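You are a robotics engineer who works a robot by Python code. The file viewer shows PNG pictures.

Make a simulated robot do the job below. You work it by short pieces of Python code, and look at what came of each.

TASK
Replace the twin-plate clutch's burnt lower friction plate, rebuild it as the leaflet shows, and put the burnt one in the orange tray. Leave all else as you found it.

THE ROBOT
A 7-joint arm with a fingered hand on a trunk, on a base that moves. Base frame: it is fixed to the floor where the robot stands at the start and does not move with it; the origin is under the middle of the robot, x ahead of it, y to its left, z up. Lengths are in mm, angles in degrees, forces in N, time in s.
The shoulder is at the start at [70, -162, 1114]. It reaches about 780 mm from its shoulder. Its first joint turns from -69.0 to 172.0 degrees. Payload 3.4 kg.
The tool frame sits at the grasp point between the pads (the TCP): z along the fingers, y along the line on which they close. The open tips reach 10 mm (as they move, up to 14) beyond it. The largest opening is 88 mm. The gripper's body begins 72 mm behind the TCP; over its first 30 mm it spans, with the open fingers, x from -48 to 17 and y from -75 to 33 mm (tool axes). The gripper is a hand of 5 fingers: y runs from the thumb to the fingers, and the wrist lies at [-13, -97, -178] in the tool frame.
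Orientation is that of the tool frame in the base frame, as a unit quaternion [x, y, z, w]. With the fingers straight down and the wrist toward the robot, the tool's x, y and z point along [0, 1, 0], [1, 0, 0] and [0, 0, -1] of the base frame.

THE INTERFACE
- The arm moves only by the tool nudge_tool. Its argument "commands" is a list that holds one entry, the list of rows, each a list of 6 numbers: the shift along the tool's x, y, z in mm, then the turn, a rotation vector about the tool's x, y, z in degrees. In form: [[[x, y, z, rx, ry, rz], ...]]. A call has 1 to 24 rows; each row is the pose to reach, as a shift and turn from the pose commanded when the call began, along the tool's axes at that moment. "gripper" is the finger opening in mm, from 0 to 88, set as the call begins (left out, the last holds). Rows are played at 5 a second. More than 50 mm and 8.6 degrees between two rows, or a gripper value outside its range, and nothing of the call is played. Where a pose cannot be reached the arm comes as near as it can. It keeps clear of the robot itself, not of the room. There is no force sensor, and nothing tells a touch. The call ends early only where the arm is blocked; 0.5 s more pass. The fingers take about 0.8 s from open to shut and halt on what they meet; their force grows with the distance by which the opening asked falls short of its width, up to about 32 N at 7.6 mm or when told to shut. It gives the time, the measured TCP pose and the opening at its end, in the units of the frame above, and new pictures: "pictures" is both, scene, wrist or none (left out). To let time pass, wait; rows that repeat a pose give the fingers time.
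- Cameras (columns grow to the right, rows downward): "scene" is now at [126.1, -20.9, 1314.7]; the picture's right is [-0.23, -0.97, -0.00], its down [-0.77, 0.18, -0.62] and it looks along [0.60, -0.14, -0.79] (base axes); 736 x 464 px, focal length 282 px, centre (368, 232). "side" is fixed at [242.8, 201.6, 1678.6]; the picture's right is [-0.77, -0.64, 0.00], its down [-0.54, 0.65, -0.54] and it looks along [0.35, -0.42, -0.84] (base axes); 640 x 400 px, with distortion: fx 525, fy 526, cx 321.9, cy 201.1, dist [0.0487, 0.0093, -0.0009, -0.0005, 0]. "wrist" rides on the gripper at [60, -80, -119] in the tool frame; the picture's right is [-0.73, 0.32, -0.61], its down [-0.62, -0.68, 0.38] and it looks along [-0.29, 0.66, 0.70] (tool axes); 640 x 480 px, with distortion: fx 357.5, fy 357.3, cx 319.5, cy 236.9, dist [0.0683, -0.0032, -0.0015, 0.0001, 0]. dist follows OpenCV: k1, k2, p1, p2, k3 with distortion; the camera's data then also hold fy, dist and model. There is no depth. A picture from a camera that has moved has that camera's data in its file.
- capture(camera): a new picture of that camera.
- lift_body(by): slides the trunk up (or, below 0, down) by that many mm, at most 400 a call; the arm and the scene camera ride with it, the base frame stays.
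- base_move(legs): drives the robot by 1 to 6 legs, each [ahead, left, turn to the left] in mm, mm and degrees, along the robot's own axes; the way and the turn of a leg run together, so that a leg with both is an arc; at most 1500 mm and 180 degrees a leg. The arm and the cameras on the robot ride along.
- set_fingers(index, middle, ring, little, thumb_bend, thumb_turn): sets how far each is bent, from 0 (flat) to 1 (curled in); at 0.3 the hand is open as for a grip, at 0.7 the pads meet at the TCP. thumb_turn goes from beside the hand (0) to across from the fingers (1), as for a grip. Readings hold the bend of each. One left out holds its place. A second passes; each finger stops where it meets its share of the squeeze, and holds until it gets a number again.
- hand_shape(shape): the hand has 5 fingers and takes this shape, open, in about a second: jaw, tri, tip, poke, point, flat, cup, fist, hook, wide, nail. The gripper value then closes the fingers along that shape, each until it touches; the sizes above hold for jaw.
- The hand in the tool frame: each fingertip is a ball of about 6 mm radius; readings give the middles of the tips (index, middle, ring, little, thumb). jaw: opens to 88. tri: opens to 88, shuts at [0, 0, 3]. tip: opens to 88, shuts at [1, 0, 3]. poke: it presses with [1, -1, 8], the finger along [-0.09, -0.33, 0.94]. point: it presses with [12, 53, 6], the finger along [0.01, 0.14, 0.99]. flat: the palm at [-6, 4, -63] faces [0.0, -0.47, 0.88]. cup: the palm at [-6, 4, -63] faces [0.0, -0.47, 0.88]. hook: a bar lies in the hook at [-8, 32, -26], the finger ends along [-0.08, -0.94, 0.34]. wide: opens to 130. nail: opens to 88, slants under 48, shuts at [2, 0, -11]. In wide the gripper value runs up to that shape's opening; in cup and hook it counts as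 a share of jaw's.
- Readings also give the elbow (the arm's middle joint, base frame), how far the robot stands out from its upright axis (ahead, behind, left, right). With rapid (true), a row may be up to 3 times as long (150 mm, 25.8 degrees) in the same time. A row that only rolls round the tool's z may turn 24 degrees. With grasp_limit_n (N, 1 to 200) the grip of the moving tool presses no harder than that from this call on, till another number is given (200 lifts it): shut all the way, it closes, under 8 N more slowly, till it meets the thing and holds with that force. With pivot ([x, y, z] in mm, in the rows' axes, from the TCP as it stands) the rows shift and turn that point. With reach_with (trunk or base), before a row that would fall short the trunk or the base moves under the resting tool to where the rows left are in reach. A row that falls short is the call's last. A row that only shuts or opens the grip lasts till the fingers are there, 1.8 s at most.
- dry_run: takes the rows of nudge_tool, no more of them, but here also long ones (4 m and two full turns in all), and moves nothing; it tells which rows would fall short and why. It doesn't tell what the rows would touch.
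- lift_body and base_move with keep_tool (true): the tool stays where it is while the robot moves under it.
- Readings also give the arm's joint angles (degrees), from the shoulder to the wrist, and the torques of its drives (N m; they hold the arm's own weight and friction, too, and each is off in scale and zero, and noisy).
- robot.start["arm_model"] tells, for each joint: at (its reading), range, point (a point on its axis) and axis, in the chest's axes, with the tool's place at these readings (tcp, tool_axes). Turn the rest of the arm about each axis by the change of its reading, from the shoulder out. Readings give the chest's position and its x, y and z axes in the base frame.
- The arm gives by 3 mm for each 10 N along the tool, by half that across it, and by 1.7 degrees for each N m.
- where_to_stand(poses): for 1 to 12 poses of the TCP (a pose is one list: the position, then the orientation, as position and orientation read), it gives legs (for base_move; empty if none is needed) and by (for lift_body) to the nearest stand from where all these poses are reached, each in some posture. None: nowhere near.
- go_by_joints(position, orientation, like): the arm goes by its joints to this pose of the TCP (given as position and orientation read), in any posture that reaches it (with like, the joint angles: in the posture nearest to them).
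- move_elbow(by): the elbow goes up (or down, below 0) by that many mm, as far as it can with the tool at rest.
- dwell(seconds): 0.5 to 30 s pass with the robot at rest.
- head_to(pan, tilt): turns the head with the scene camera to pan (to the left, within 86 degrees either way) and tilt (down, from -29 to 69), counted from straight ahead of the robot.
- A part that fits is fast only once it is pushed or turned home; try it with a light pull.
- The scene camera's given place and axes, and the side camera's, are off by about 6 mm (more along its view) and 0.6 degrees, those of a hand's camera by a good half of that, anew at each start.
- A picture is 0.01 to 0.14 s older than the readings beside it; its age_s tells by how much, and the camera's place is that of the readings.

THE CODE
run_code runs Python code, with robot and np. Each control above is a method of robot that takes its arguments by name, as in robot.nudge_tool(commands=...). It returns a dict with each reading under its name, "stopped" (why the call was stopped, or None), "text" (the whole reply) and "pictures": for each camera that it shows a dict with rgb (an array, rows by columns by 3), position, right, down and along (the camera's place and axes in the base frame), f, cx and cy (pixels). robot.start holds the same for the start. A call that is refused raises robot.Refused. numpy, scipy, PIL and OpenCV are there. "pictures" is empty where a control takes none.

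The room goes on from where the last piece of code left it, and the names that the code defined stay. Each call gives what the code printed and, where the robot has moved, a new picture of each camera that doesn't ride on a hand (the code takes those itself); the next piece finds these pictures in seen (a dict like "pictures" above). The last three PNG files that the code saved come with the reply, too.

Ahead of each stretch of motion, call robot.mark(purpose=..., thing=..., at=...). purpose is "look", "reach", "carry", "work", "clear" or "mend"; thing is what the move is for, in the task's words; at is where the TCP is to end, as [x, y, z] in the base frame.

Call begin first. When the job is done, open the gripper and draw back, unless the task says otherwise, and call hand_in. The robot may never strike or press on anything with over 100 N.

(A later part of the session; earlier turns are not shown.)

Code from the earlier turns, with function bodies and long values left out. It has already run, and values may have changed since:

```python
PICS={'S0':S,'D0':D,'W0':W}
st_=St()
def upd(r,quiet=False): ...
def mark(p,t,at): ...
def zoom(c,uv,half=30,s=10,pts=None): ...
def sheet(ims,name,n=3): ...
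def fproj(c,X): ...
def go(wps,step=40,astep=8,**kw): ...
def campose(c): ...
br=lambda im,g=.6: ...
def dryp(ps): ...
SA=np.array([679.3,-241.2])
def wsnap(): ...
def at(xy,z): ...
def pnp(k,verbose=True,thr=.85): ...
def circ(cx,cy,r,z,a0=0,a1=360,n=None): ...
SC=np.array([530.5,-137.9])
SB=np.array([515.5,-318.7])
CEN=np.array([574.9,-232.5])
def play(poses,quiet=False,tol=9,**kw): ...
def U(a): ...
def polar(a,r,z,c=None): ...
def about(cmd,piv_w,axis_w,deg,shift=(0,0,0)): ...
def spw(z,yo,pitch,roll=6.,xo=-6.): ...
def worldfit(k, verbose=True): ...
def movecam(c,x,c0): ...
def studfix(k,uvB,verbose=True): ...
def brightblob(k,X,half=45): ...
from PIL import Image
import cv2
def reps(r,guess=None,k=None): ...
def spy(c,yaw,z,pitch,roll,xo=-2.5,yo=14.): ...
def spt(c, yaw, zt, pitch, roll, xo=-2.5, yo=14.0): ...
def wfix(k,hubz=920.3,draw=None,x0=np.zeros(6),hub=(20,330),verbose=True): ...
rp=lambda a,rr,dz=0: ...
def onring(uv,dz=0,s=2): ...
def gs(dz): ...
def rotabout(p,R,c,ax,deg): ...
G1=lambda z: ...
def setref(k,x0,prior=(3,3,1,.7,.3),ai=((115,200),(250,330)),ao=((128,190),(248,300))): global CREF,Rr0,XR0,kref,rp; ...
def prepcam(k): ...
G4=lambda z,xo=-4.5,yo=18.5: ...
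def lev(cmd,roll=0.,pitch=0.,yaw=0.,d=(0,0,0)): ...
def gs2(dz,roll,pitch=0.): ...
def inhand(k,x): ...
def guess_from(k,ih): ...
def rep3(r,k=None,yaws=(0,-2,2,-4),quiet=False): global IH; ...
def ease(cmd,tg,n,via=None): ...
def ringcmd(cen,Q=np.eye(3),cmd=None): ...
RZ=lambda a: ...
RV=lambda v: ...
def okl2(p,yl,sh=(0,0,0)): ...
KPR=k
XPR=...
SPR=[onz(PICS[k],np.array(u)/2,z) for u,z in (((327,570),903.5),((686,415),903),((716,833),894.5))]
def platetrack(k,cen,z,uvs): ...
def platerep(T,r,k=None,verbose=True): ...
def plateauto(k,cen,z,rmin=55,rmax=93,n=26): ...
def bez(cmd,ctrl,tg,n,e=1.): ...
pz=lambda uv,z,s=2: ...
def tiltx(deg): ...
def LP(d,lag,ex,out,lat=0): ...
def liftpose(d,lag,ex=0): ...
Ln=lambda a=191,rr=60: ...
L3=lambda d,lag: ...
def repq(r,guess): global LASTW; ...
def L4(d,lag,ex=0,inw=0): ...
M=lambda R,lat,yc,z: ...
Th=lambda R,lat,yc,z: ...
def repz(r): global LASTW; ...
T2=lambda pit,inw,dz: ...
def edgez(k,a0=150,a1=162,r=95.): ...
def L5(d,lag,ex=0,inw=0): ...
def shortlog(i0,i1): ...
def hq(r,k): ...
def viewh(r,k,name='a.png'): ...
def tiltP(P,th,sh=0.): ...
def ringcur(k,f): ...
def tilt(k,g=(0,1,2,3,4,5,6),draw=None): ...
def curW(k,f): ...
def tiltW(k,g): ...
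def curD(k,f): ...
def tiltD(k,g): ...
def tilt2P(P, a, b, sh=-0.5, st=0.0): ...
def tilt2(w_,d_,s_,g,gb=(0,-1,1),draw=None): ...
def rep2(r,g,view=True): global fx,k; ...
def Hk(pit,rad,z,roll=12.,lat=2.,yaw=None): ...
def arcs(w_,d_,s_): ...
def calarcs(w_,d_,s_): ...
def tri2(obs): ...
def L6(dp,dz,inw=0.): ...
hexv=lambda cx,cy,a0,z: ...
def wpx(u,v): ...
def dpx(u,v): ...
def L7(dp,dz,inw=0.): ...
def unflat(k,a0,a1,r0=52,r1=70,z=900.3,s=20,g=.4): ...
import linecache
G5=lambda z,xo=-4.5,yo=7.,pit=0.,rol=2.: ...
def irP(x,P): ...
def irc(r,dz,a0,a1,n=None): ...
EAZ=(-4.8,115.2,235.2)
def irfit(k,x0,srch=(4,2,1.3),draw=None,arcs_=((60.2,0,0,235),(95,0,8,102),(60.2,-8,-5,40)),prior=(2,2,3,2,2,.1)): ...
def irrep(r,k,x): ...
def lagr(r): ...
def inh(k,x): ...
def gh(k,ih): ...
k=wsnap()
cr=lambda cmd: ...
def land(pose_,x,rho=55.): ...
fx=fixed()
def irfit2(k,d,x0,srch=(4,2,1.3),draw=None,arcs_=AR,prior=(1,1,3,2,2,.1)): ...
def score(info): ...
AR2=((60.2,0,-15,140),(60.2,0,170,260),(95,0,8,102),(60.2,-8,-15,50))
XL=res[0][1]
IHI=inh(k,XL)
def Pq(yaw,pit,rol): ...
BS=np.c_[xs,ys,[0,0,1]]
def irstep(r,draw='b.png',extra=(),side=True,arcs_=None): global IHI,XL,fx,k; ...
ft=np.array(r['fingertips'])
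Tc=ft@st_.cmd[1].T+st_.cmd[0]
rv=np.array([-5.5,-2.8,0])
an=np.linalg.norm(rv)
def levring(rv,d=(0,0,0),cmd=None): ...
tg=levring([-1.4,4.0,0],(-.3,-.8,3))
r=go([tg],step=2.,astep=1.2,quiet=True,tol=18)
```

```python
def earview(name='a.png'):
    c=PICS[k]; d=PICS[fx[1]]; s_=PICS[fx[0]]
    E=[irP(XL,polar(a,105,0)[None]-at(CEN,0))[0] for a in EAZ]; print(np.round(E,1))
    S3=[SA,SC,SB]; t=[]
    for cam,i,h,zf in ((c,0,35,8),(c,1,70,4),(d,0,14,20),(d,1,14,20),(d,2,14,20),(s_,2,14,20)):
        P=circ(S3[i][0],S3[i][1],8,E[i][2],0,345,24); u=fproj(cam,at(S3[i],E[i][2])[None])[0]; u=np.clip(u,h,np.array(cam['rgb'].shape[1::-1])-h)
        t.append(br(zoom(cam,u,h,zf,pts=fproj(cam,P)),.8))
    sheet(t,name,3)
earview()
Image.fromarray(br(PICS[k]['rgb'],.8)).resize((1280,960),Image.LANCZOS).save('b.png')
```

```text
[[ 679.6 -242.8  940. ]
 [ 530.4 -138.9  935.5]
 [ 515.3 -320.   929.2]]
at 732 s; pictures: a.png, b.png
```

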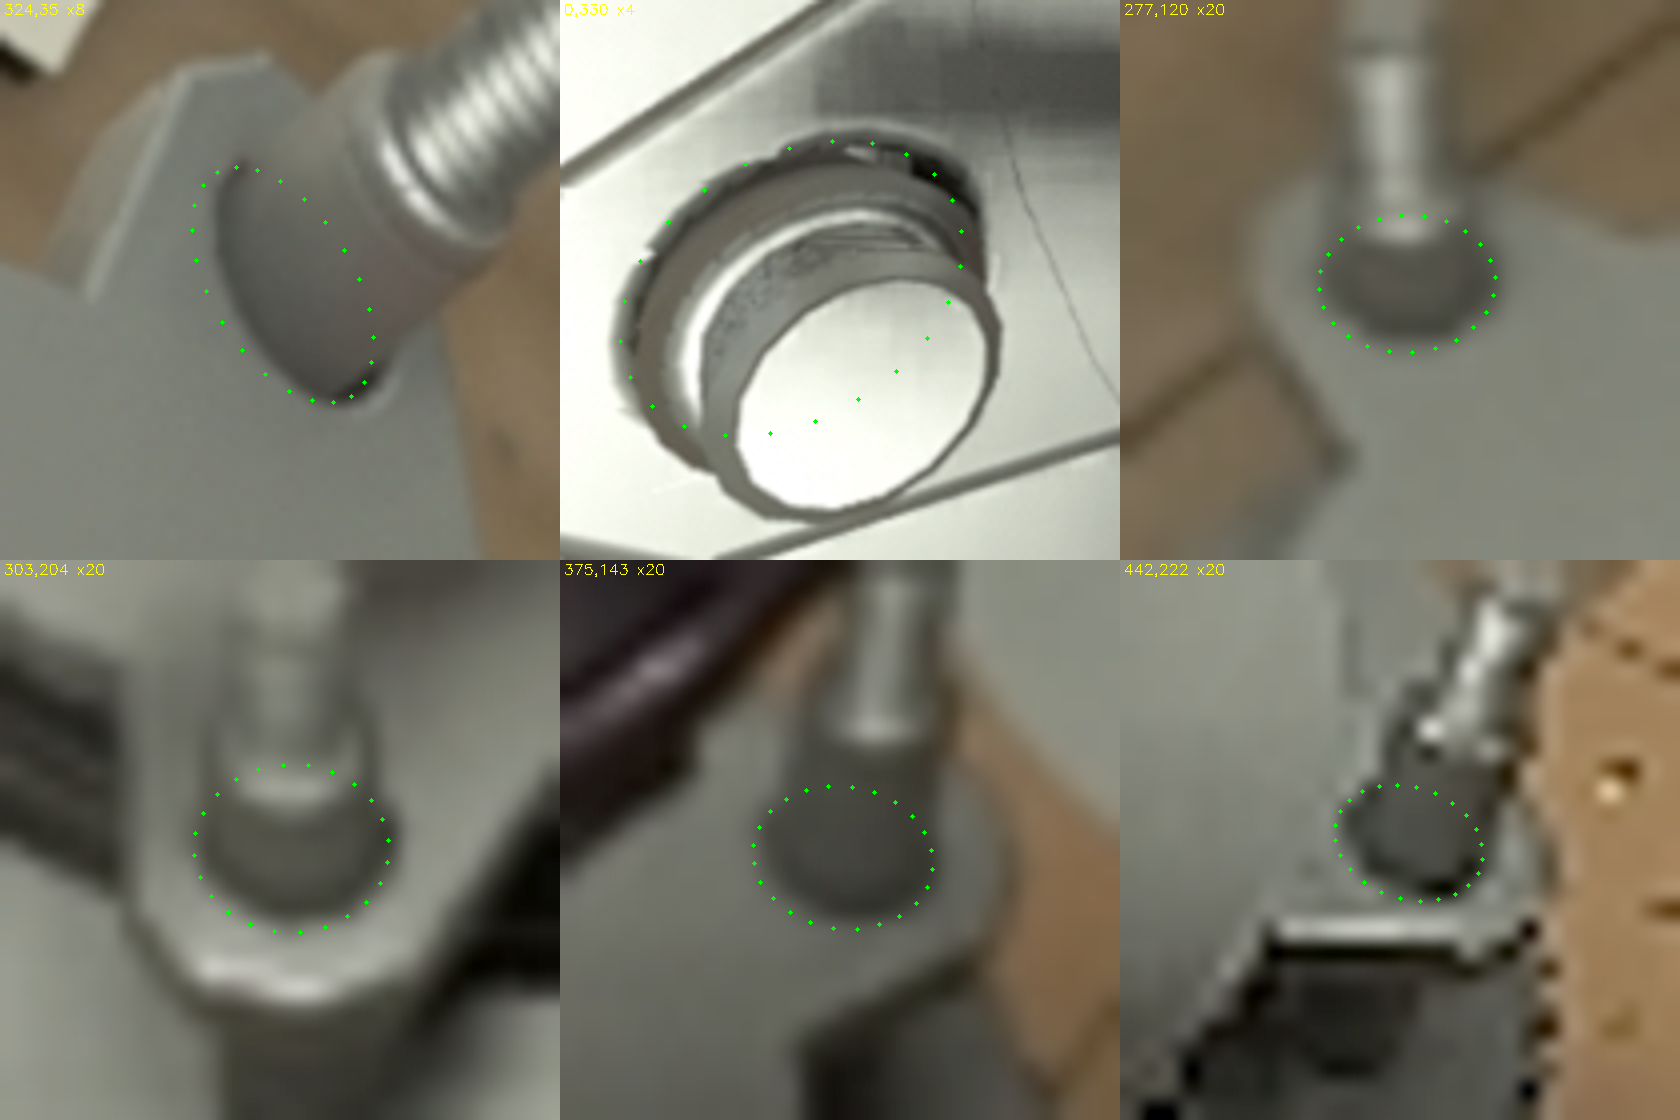

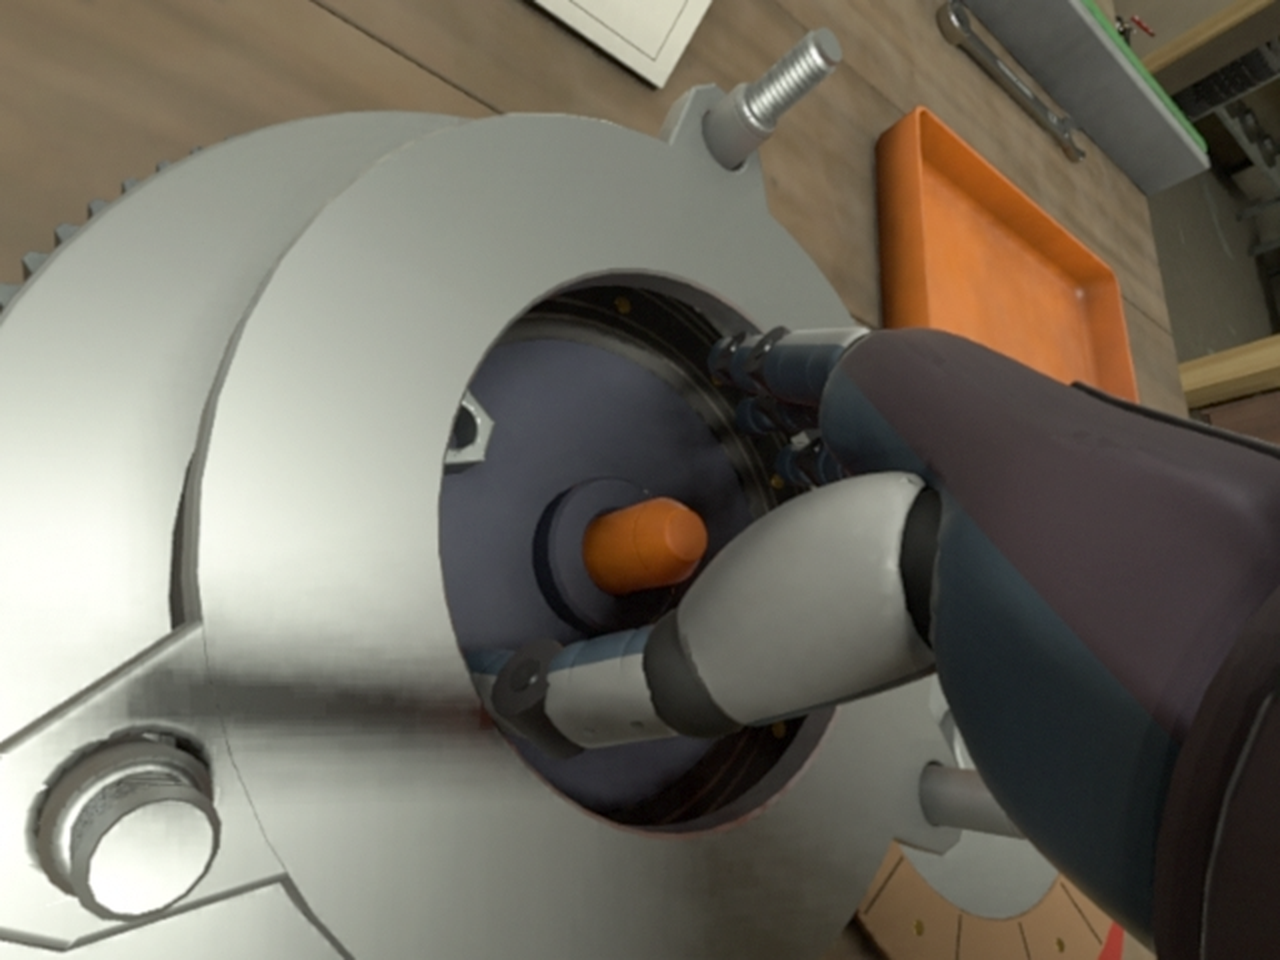

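```python
t1=levring([-.5,1.2,0],(.4,-2,1.5)); tg=(t1[0]+[0,0,10.5],t1[1])
r=go([t1,tg],step=2.6,astep=1.4,quiet=True,tol=16); irstep(r,extra=((0,3,0),(0,2,2)))
```

```text
W384 n 20 med 0.21 sg [0.44 0.46 0.62] tcp [ 557.95 -222.75  942.8 ] -cmd [ 0.69 -0.04 -0.79] rot [ 0.64  0.21 -0.54]
W384 lag [-1.3  0.3  0.8] F [ 0.9  2.6 11.9] | i,m,r,t x [  8.1 -10.3 -27.6  22. ] y [ 54.8  55.2  48.8 -51.4] z [943.2 935.3 940.9 942.9] t 733.5
    tips [[8.9, 72.9, -12.5], [-8.8, 75.0, -3.4], [-26.6, 68.2, -6.6], [21.5, -32.3, 3.2]] [0.07, 0.12, 0.14, 0.01, 0.34, 0.89]
    lag by readings [ 0.9 -1.   0.7] [ 0.71  0.47 -0.51]
    103 52:0.45 26:0.15 20:0.34 21:0.40 60:0.57 36:0.56 20:0.26
    ring [ 574.46 -232.44  952.31    1.46   -3.16   -0.  ] +x high 2.9 fingers high 2.0 | above bottom [ -3.4 -10.3  -3.7  -0.7] rho [55.1 56.  56.3 55.8] az [-23.3 -42.8 -61.3 126.6]
    centre in tool [ -0.3  17.4 -12.4] normal in tool [ -7.4 -10.7]
at 734 s; pictures: scene, side, b.png
```

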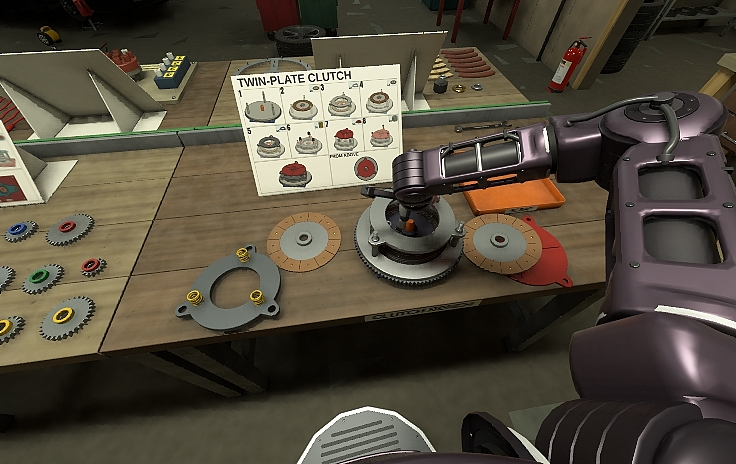

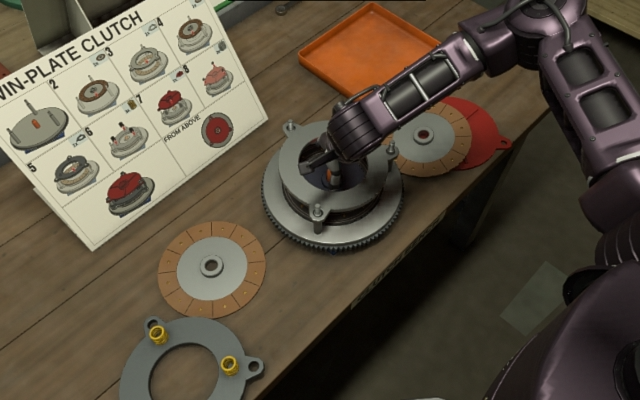

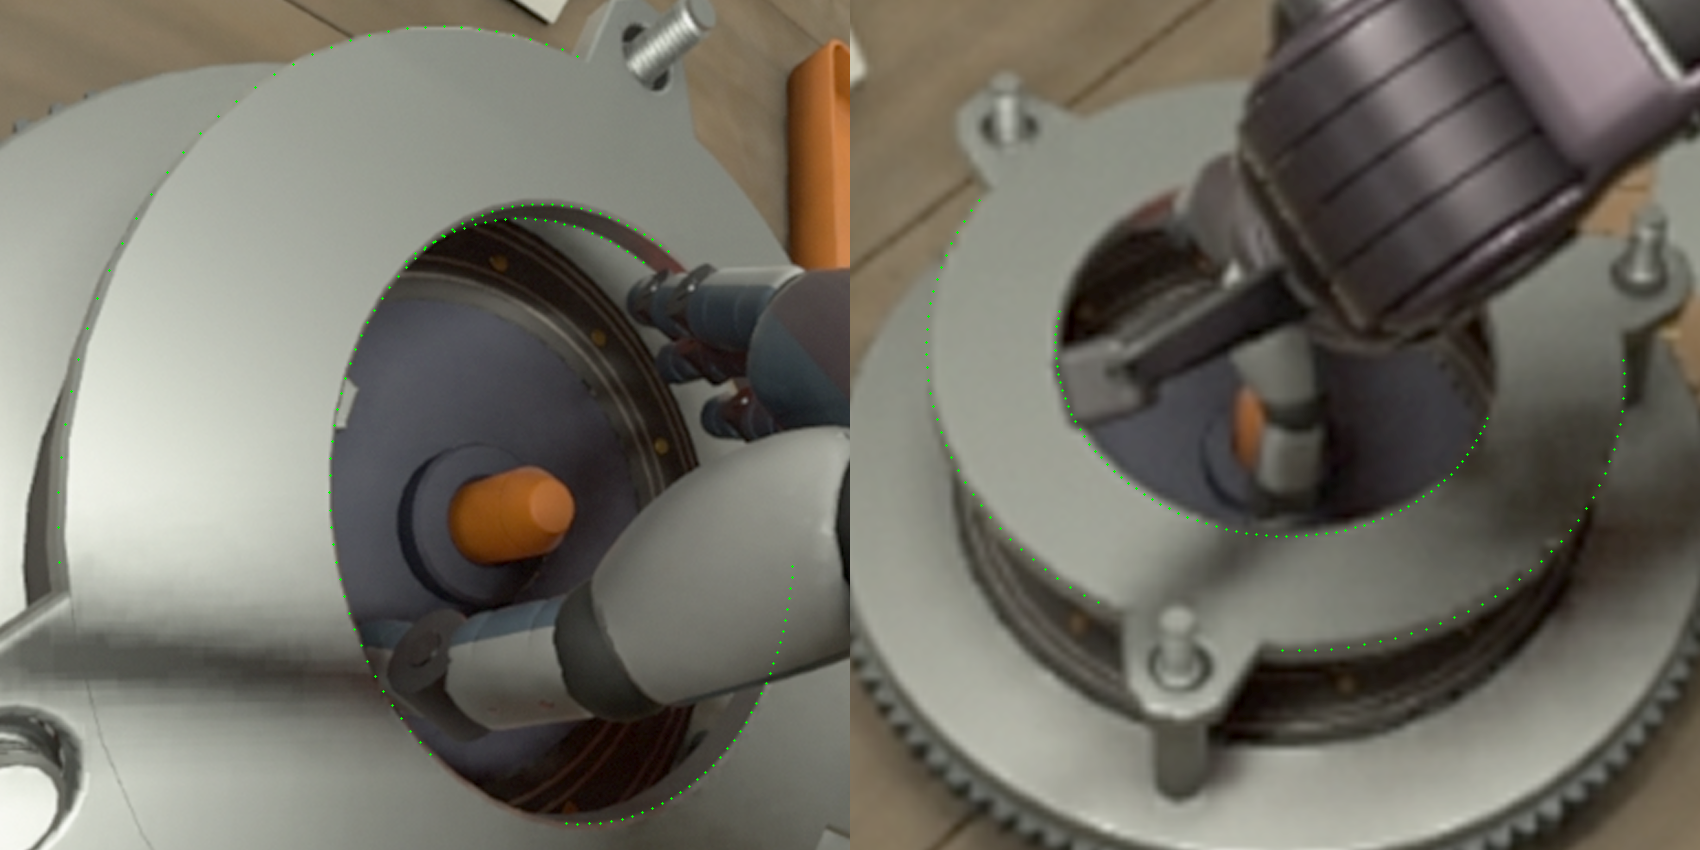

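```python
t1=(st_.cmd[0]+[0,0,11],st_.cmd[1]); tg=levring([-1.,2.2,0],(0,0,3.5),cmd=t1)
r=go([t1,tg],step=2.8,astep=1.0,quiet=True,tol=16); irstep(r,extra=((0,3,0),(0,2,2)))
```

```text
W385 n 20 med 0.27 sg [0.44 0.48 0.63] tcp [ 558.32 -223.52  957.42] -cmd [ 1.12 -0.78 -1.1 ] rot [ 0.44  0.47 -0.27]
W385 lag [-0.9 -0.4  1.1] F [4.3 1.5 9.7] | i,m,r,t x [  9.2 -10.7 -26.7  21. ] y [ 56.6  55.8  49.7 -50.3] z [955.2 948.3 955.4 957.4] t 735.4
    tips [[10.1, 74.1, -12.6], [-8.8, 75.0, -3.4], [-25.6, 68.2, -7.3], [21.2, -31.7, 3.2]] [0.07, 0.11, 0.13, 0.01, 0.34, 0.9]
    lag by readings [ 0.5 -1.5  0.6] [ 0.65  0.19 -0.2 ]
    105 57:0.47 25:0.21 23:0.21 21:0.60 55:0.51 36:0.38 17:0.34
    ring [ 575.22 -233.27  966.62    0.54   -0.84   -0.  ] +x high 0.9 fingers high 0.4 | above bottom [ -4.  -10.6  -3.2  -1.2] rho [56.3 55.8 55.6 55.4] az [-21.7 -42.2 -59.8 126.8]
    centre in tool [ -0.7  17.5 -12.6] normal in tool [ -7.7 -10.7]
at 735 s; pictures: scene, side, b.png
```

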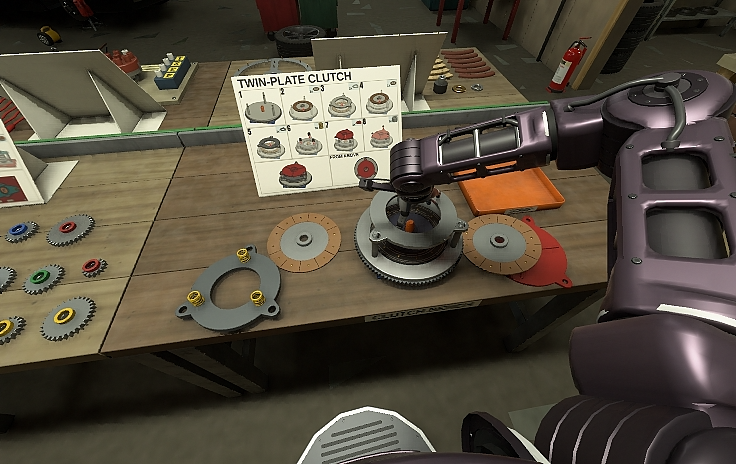

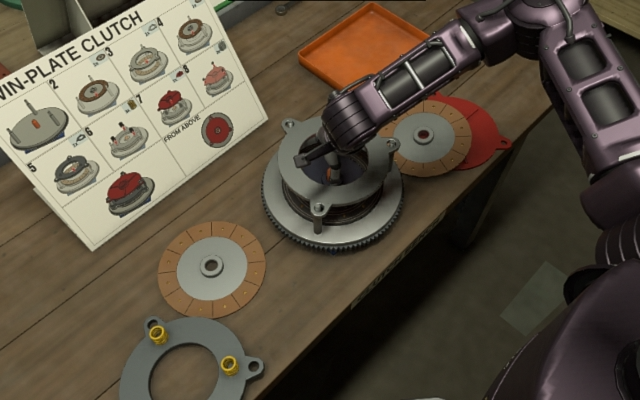

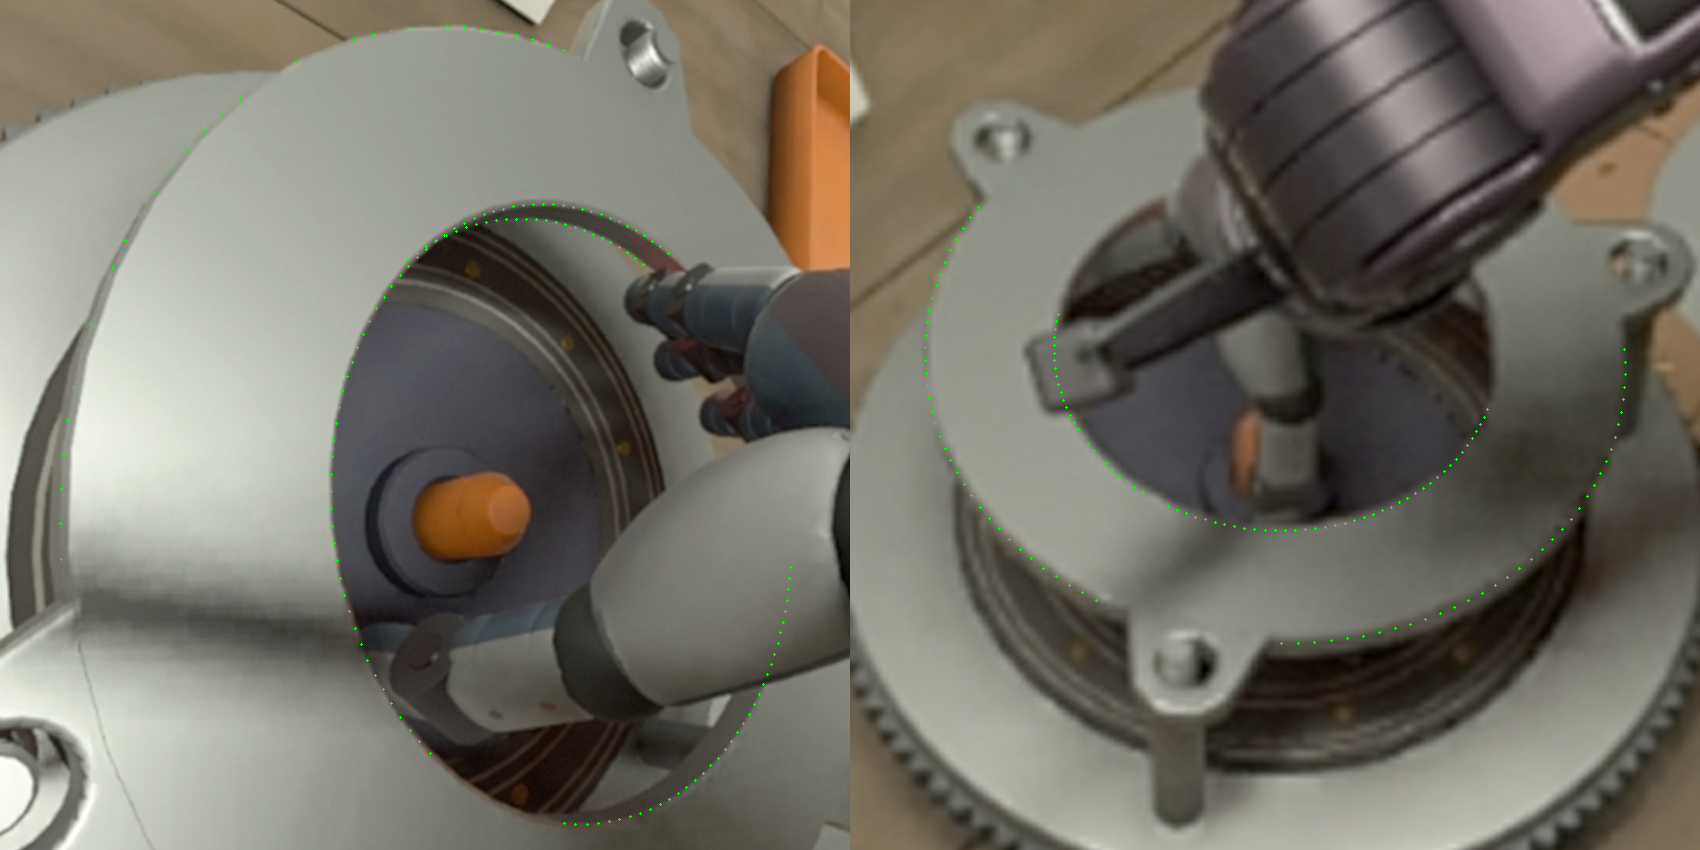

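```python
print(XPR,SPR,KPR)
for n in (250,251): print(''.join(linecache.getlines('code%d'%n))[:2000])
c=PICS[k]; print('stud A top px',fproj(c,at(SA,975.5)[None])*1, fproj(c,at(SA,971)[None]))
S=np.array(SPR); ims=[]
for kk,h,zf in ((KPR,235,2),(fx[0],59,8),(fx[1],94,5),(k,47,10)):
    cc=PICS[kk]
    if kk==k: P=np.vstack([circ(SA[0],SA[1],5,975.5,0,345,24)]); u=fproj(cc,P).mean(0).clip(47,1000)
    else: P=np.vstack([circ(s[0],s[1],9,s[2],0,330,12) for s in S]); u=np.array([320,240]) if kk==KPR else fproj(cc,S.mean(0)[None])[0]
    u=np.minimum(u,np.array(cc['rgb'].shape[1::-1])-h)
    ims.append(cv2.resize(br(zoom(cc,u,h,zf,pts=fproj(cc,P)),.8),(850,850)))
sheet(ims,'a.png',2)
```

```text
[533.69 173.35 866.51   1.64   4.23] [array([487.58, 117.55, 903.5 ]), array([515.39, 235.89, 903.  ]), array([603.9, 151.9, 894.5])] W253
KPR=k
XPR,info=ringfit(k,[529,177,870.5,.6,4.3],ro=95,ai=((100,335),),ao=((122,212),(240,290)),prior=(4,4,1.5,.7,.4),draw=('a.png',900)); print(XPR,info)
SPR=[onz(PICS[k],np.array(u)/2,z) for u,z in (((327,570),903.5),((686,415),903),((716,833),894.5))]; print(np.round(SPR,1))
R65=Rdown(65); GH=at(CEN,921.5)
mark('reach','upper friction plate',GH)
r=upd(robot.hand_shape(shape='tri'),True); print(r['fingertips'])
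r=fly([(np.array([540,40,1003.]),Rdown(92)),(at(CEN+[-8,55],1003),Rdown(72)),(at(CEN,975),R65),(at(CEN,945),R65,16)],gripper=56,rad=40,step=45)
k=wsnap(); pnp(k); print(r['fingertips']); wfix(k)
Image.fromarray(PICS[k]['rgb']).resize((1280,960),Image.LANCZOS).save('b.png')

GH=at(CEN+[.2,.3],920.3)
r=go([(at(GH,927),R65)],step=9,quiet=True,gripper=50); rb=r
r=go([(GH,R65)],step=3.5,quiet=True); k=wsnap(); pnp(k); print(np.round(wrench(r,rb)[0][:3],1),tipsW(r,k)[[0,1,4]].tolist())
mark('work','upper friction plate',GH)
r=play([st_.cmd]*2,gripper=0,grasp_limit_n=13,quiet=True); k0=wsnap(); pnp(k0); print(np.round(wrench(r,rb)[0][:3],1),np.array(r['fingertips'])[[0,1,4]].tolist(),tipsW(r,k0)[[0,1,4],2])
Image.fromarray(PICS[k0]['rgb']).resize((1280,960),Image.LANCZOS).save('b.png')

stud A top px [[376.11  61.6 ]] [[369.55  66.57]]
at 735 s; pictures: a.png
```

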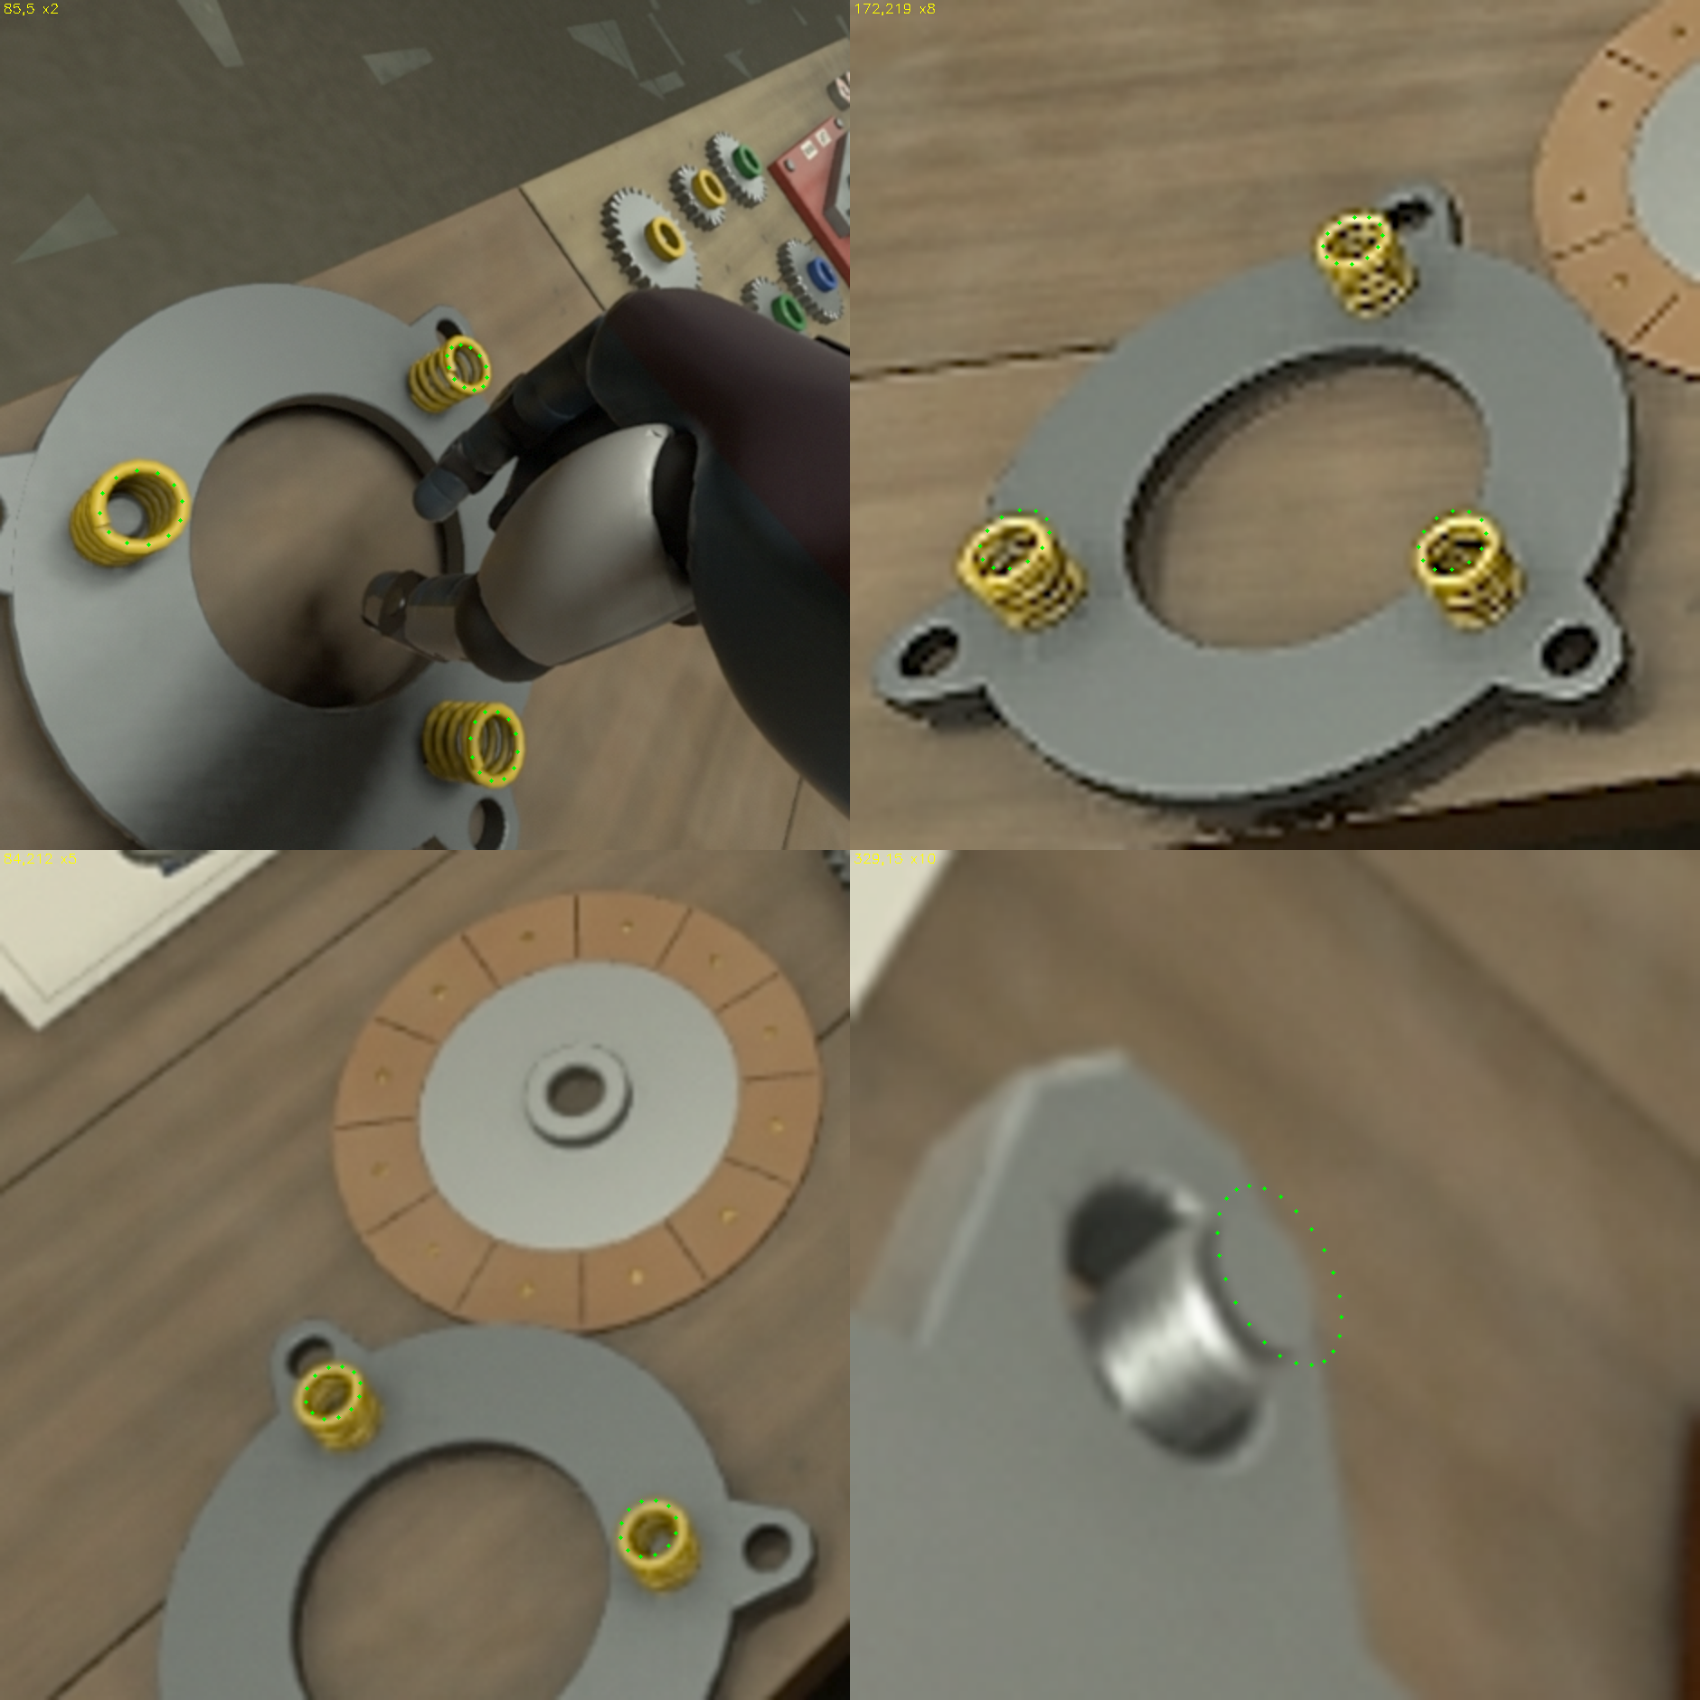

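```python
S=np.array(SPR); nS=np.cross(S[2]-S[0],S[1]-S[0]); nS/=np.linalg.norm(nS); nS*=np.sign(nS[2]); print(np.degrees(nS[:2]))
rvS=np.degrees(np.cross([0,0,1],nS)); cS=np.r_[530.7,169.7,0]; cS[2]=S[0][2]-nS[:2]@(cS[:2]-S[0][:2])/nS[2]; cS=cS+8*nS; print(cS,rvS)
IRC=dict(cmd=st_.cmd,IHI=IHI,XL=XL.copy(),k=k)
def ircmd(cen,rv,yaw):
    """command that puts the held ring's top centre at cen with tilt rv and yaw"""
    R=RV([rv[0],rv[1],0])@RZ(yaw)@IHI[1].T; p=np.array(cen,float)-R@IHI[0]
    return (p+LAGP,LAGR@R)
a0=campose(PICS[k]); LAGP=st_.cmd[0]-a0[0]; LAGR=st_.cmd[1]@a0[1].T; print(LAGP)
t0=ircmd([XL[0],XL[1],1003],(0,0),0); t1=ircmd([550,-5,1003],(0,1),20); t2=ircmd(cS+[0,0,24],rvS*.8,37); t3=ircmd(cS-[0,0,9],rvS,37)
print(dryp([t0,t1,t2,t3]),np.round(t3[0],1))
```

```text
[ 4.67 -0.86]
[531.35 169.58 908.73] [ 0.86  4.67 -0.  ]
[-1.12  0.78  1.1 ]
every row is in reach
fingertips at the last pose, as now bent (base frame): [[583.0, 185.0, 887.0], [584.0, 166.0, 880.0], [579.0, 149.0, 887.0], [583.0, 133.0, 913.0], [475.0, 185.0, 898.0]] [510.1 168.  893.4]
at 735 s; pictures: scene, side
```

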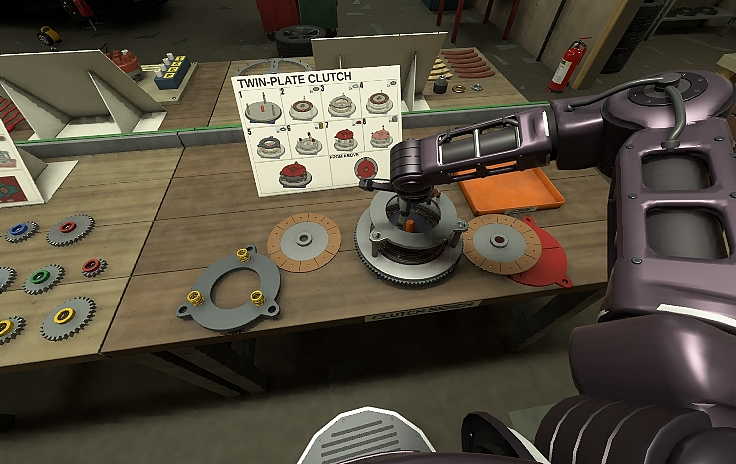

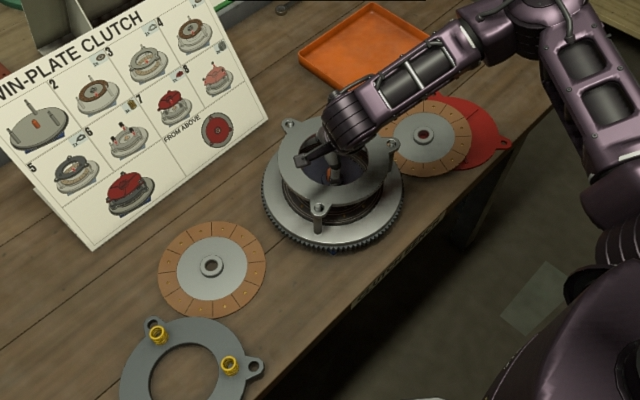

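```python
mark('carry','intermediate ring',t3[0])
r=play(ease(st_.cmd,t0,9),quiet=True,tol=16); irstep(r,extra=((0,3,0),(0,-3,0)))
```

```text
W386 n 20 med 0.19 sg [0.55 0.58 0.63] tcp [ 556.68 -222.39  995.41] -cmd [-0.39  0.44  0.36] rot [0.36 0.29 0.07]
W386 lag [-1.1  1.5 -0.4] F [ 4.3  3.6 10.7] | i,m,r,t x [  9.7  -9.3 -26.   19.9] y [ 54.5  55.3  48.6 -51.7] z [992.8 987.7 993.1 995.8] t 738.3
    tips [[10.1, 74.1, -12.6], [-8.1, 76.2, -5.3], [-25.3, 68.9, -7.1], [20.1, -31.2, 2.7]] [0.07, 0.11, 0.13, 0.01, 0.34, 0.91]
    lag by readings [0.1 0.7 0.4] [ 0.5   0.18 -0.02]
    117 56:0.42 17:0.16 30:0.29 17:0.72 57:0.44 36:0.23 22:0.27
    ring [ 573.97 -232.06 1004.72    0.1     0.36   -0.  ] +x high -0.1 fingers high -0.4 | above bottom [-3.6 -8.7 -3.4 -1.2] rho [56.2 57.  55.9 54.6] az [-21.4 -40.7 -59.  127.9]
    centre in tool [ -0.7  17.7 -12.8] normal in tool [ -7.6 -10.1]
at 738 s; pictures: scene, side, b.png
```

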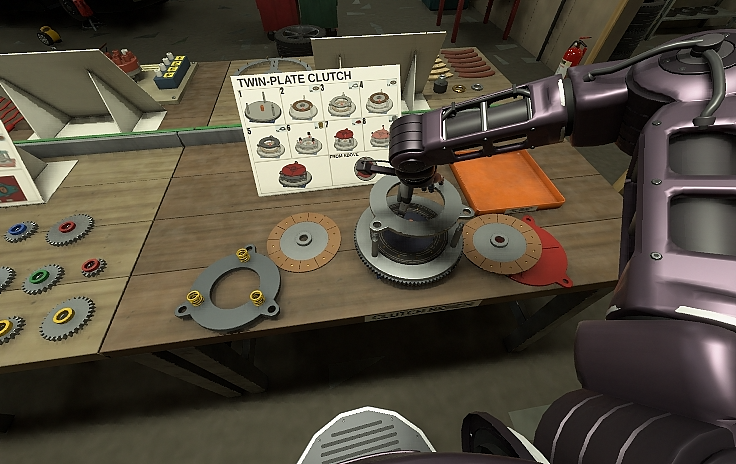

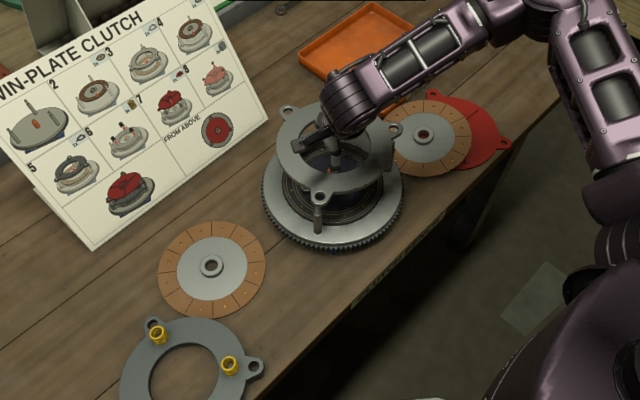

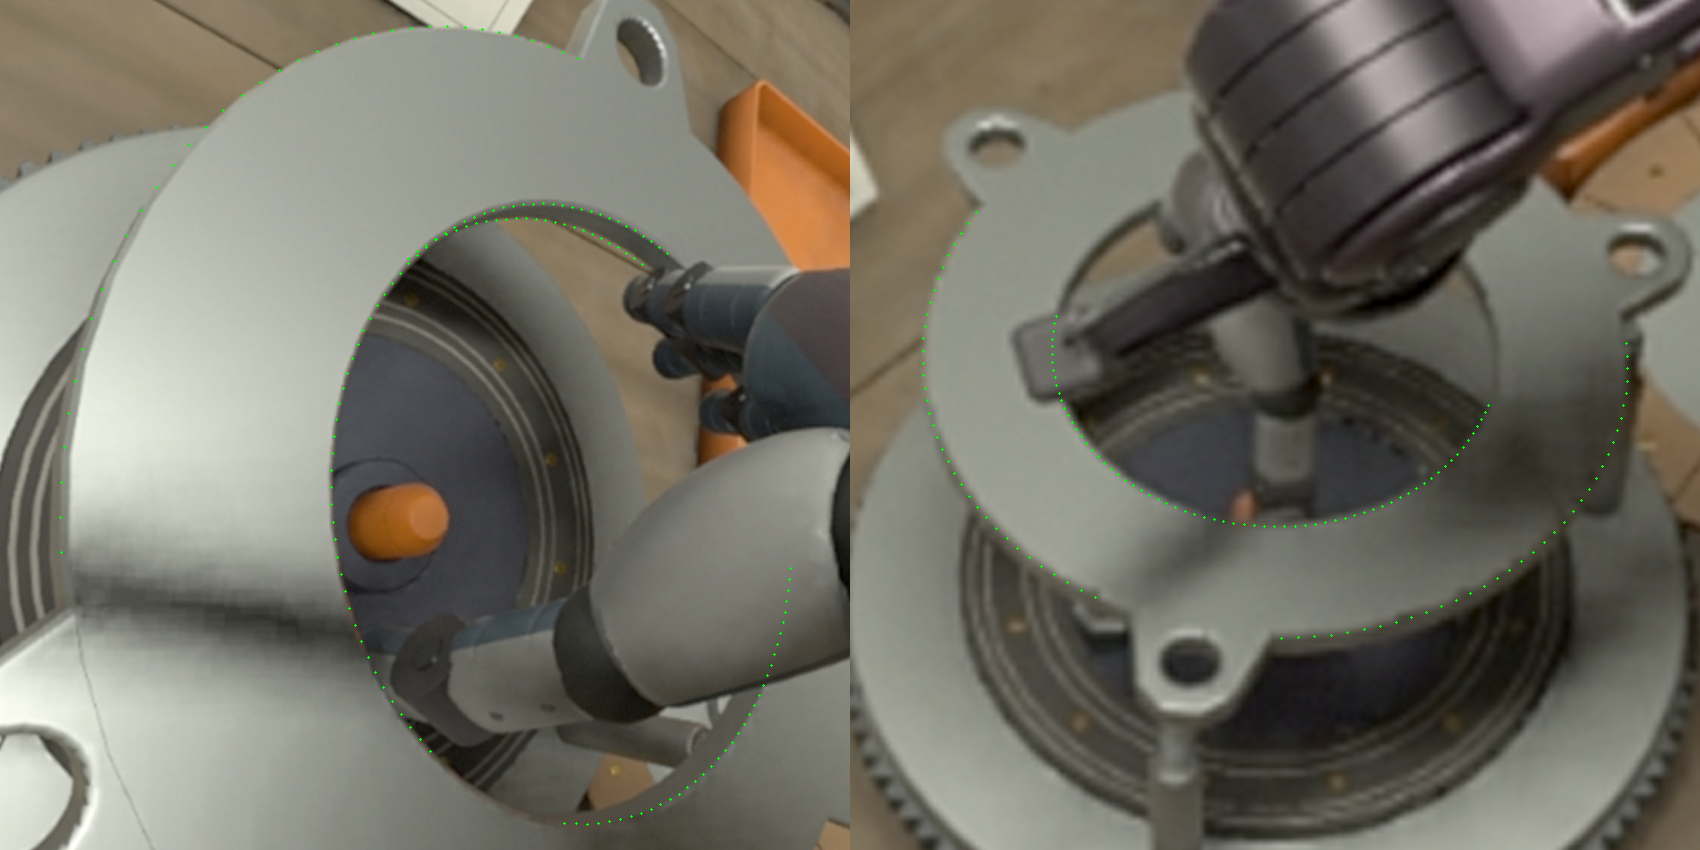

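```python
a0=campose(PICS[k]); LAGP=np.array([-.3,.2,.3]); LAGR=np.eye(3)
t1=ircmd([550,-5,1003],(0,1),20); t2=ircmd(cS+[0,0,24],rvS*.8,37)
ft0=np.array(st_.r['fingertips'])
r=play(ease(st_.cmd,t1,17),quiet=True,tol=16); print(np.array(r['fingertips'])[[0,1,2,4]].tolist(),lagr(r))
if np.abs(np.array(r['fingertips'])-ft0).max()<3.5:
    r=play(ease(st_.cmd,t2,15,via=(st_.cmd[0]+t2[0])/2+[0,15,22]),quiet=True,tol=16); rb=r
    YS=6.; xs=U(YS+90); ys=U(YS); BS=np.c_[xs,ys,[0,0,1]]; RCp=cS[:2].copy()
    k=wsnap(); pnp(k); g=gh(k,IHI); print(np.round(g,2)); x,info=irfit2(k,None,g,arcs_=AR2); print(info); irrep(r,k,x); print(inh(k,x)[0],np.degrees(inh(k,x)[1][:2,2]))
    c=PICS[k]; P=np.vstack([circ(s[0],s[1],9,s[2],0,330,12) for s in S])
    im=cv2.resize(br(c['rgb'],.8),(1280,960),interpolation=cv2.INTER_CUBIC)
    for u in fproj(c,P): cv2.circle(im,tuple(np.round(u*2+.5).astype(int).tolist()),2,(0,255,0),-1)
    Image.fromarray(im).save('b.png')
```

```text
[[10.1, 74.1, -12.6], [-8.1, 76.2, -5.3], [-25.3, 68.9, -7.1], [20.1, -31.2, 2.7]] (array([-0.2,  0.1, -1.4]), array([ 0.31,  0.07, -0.02]))
W387 n 11 med 0.27 sg [0.51 0.52 0.53] tcp [508.9  167.68 927.04] -cmd [-2.01  0.45  2.19] rot [0.26 0.27 0.24]
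[529.07 170.28 935.14   0.93   4.01  37.25]
1:0.02 2:0.03 4:0.30 1:0.01
    ring [528.24 170.53 935.33   1.5    4.75  37.25] +x high 2.0 fingers high -4.6 | above bottom [-0.8 -3.   3.7 -1.4] rho [59.4 65.2 65.7 50.2] az [  12.4  -13.1  -20.6 -170.2]
[ -0.37  16.92 -12.83] [-8.24 -9.45]
at 746 s; pictures: scene, side, b.png
```

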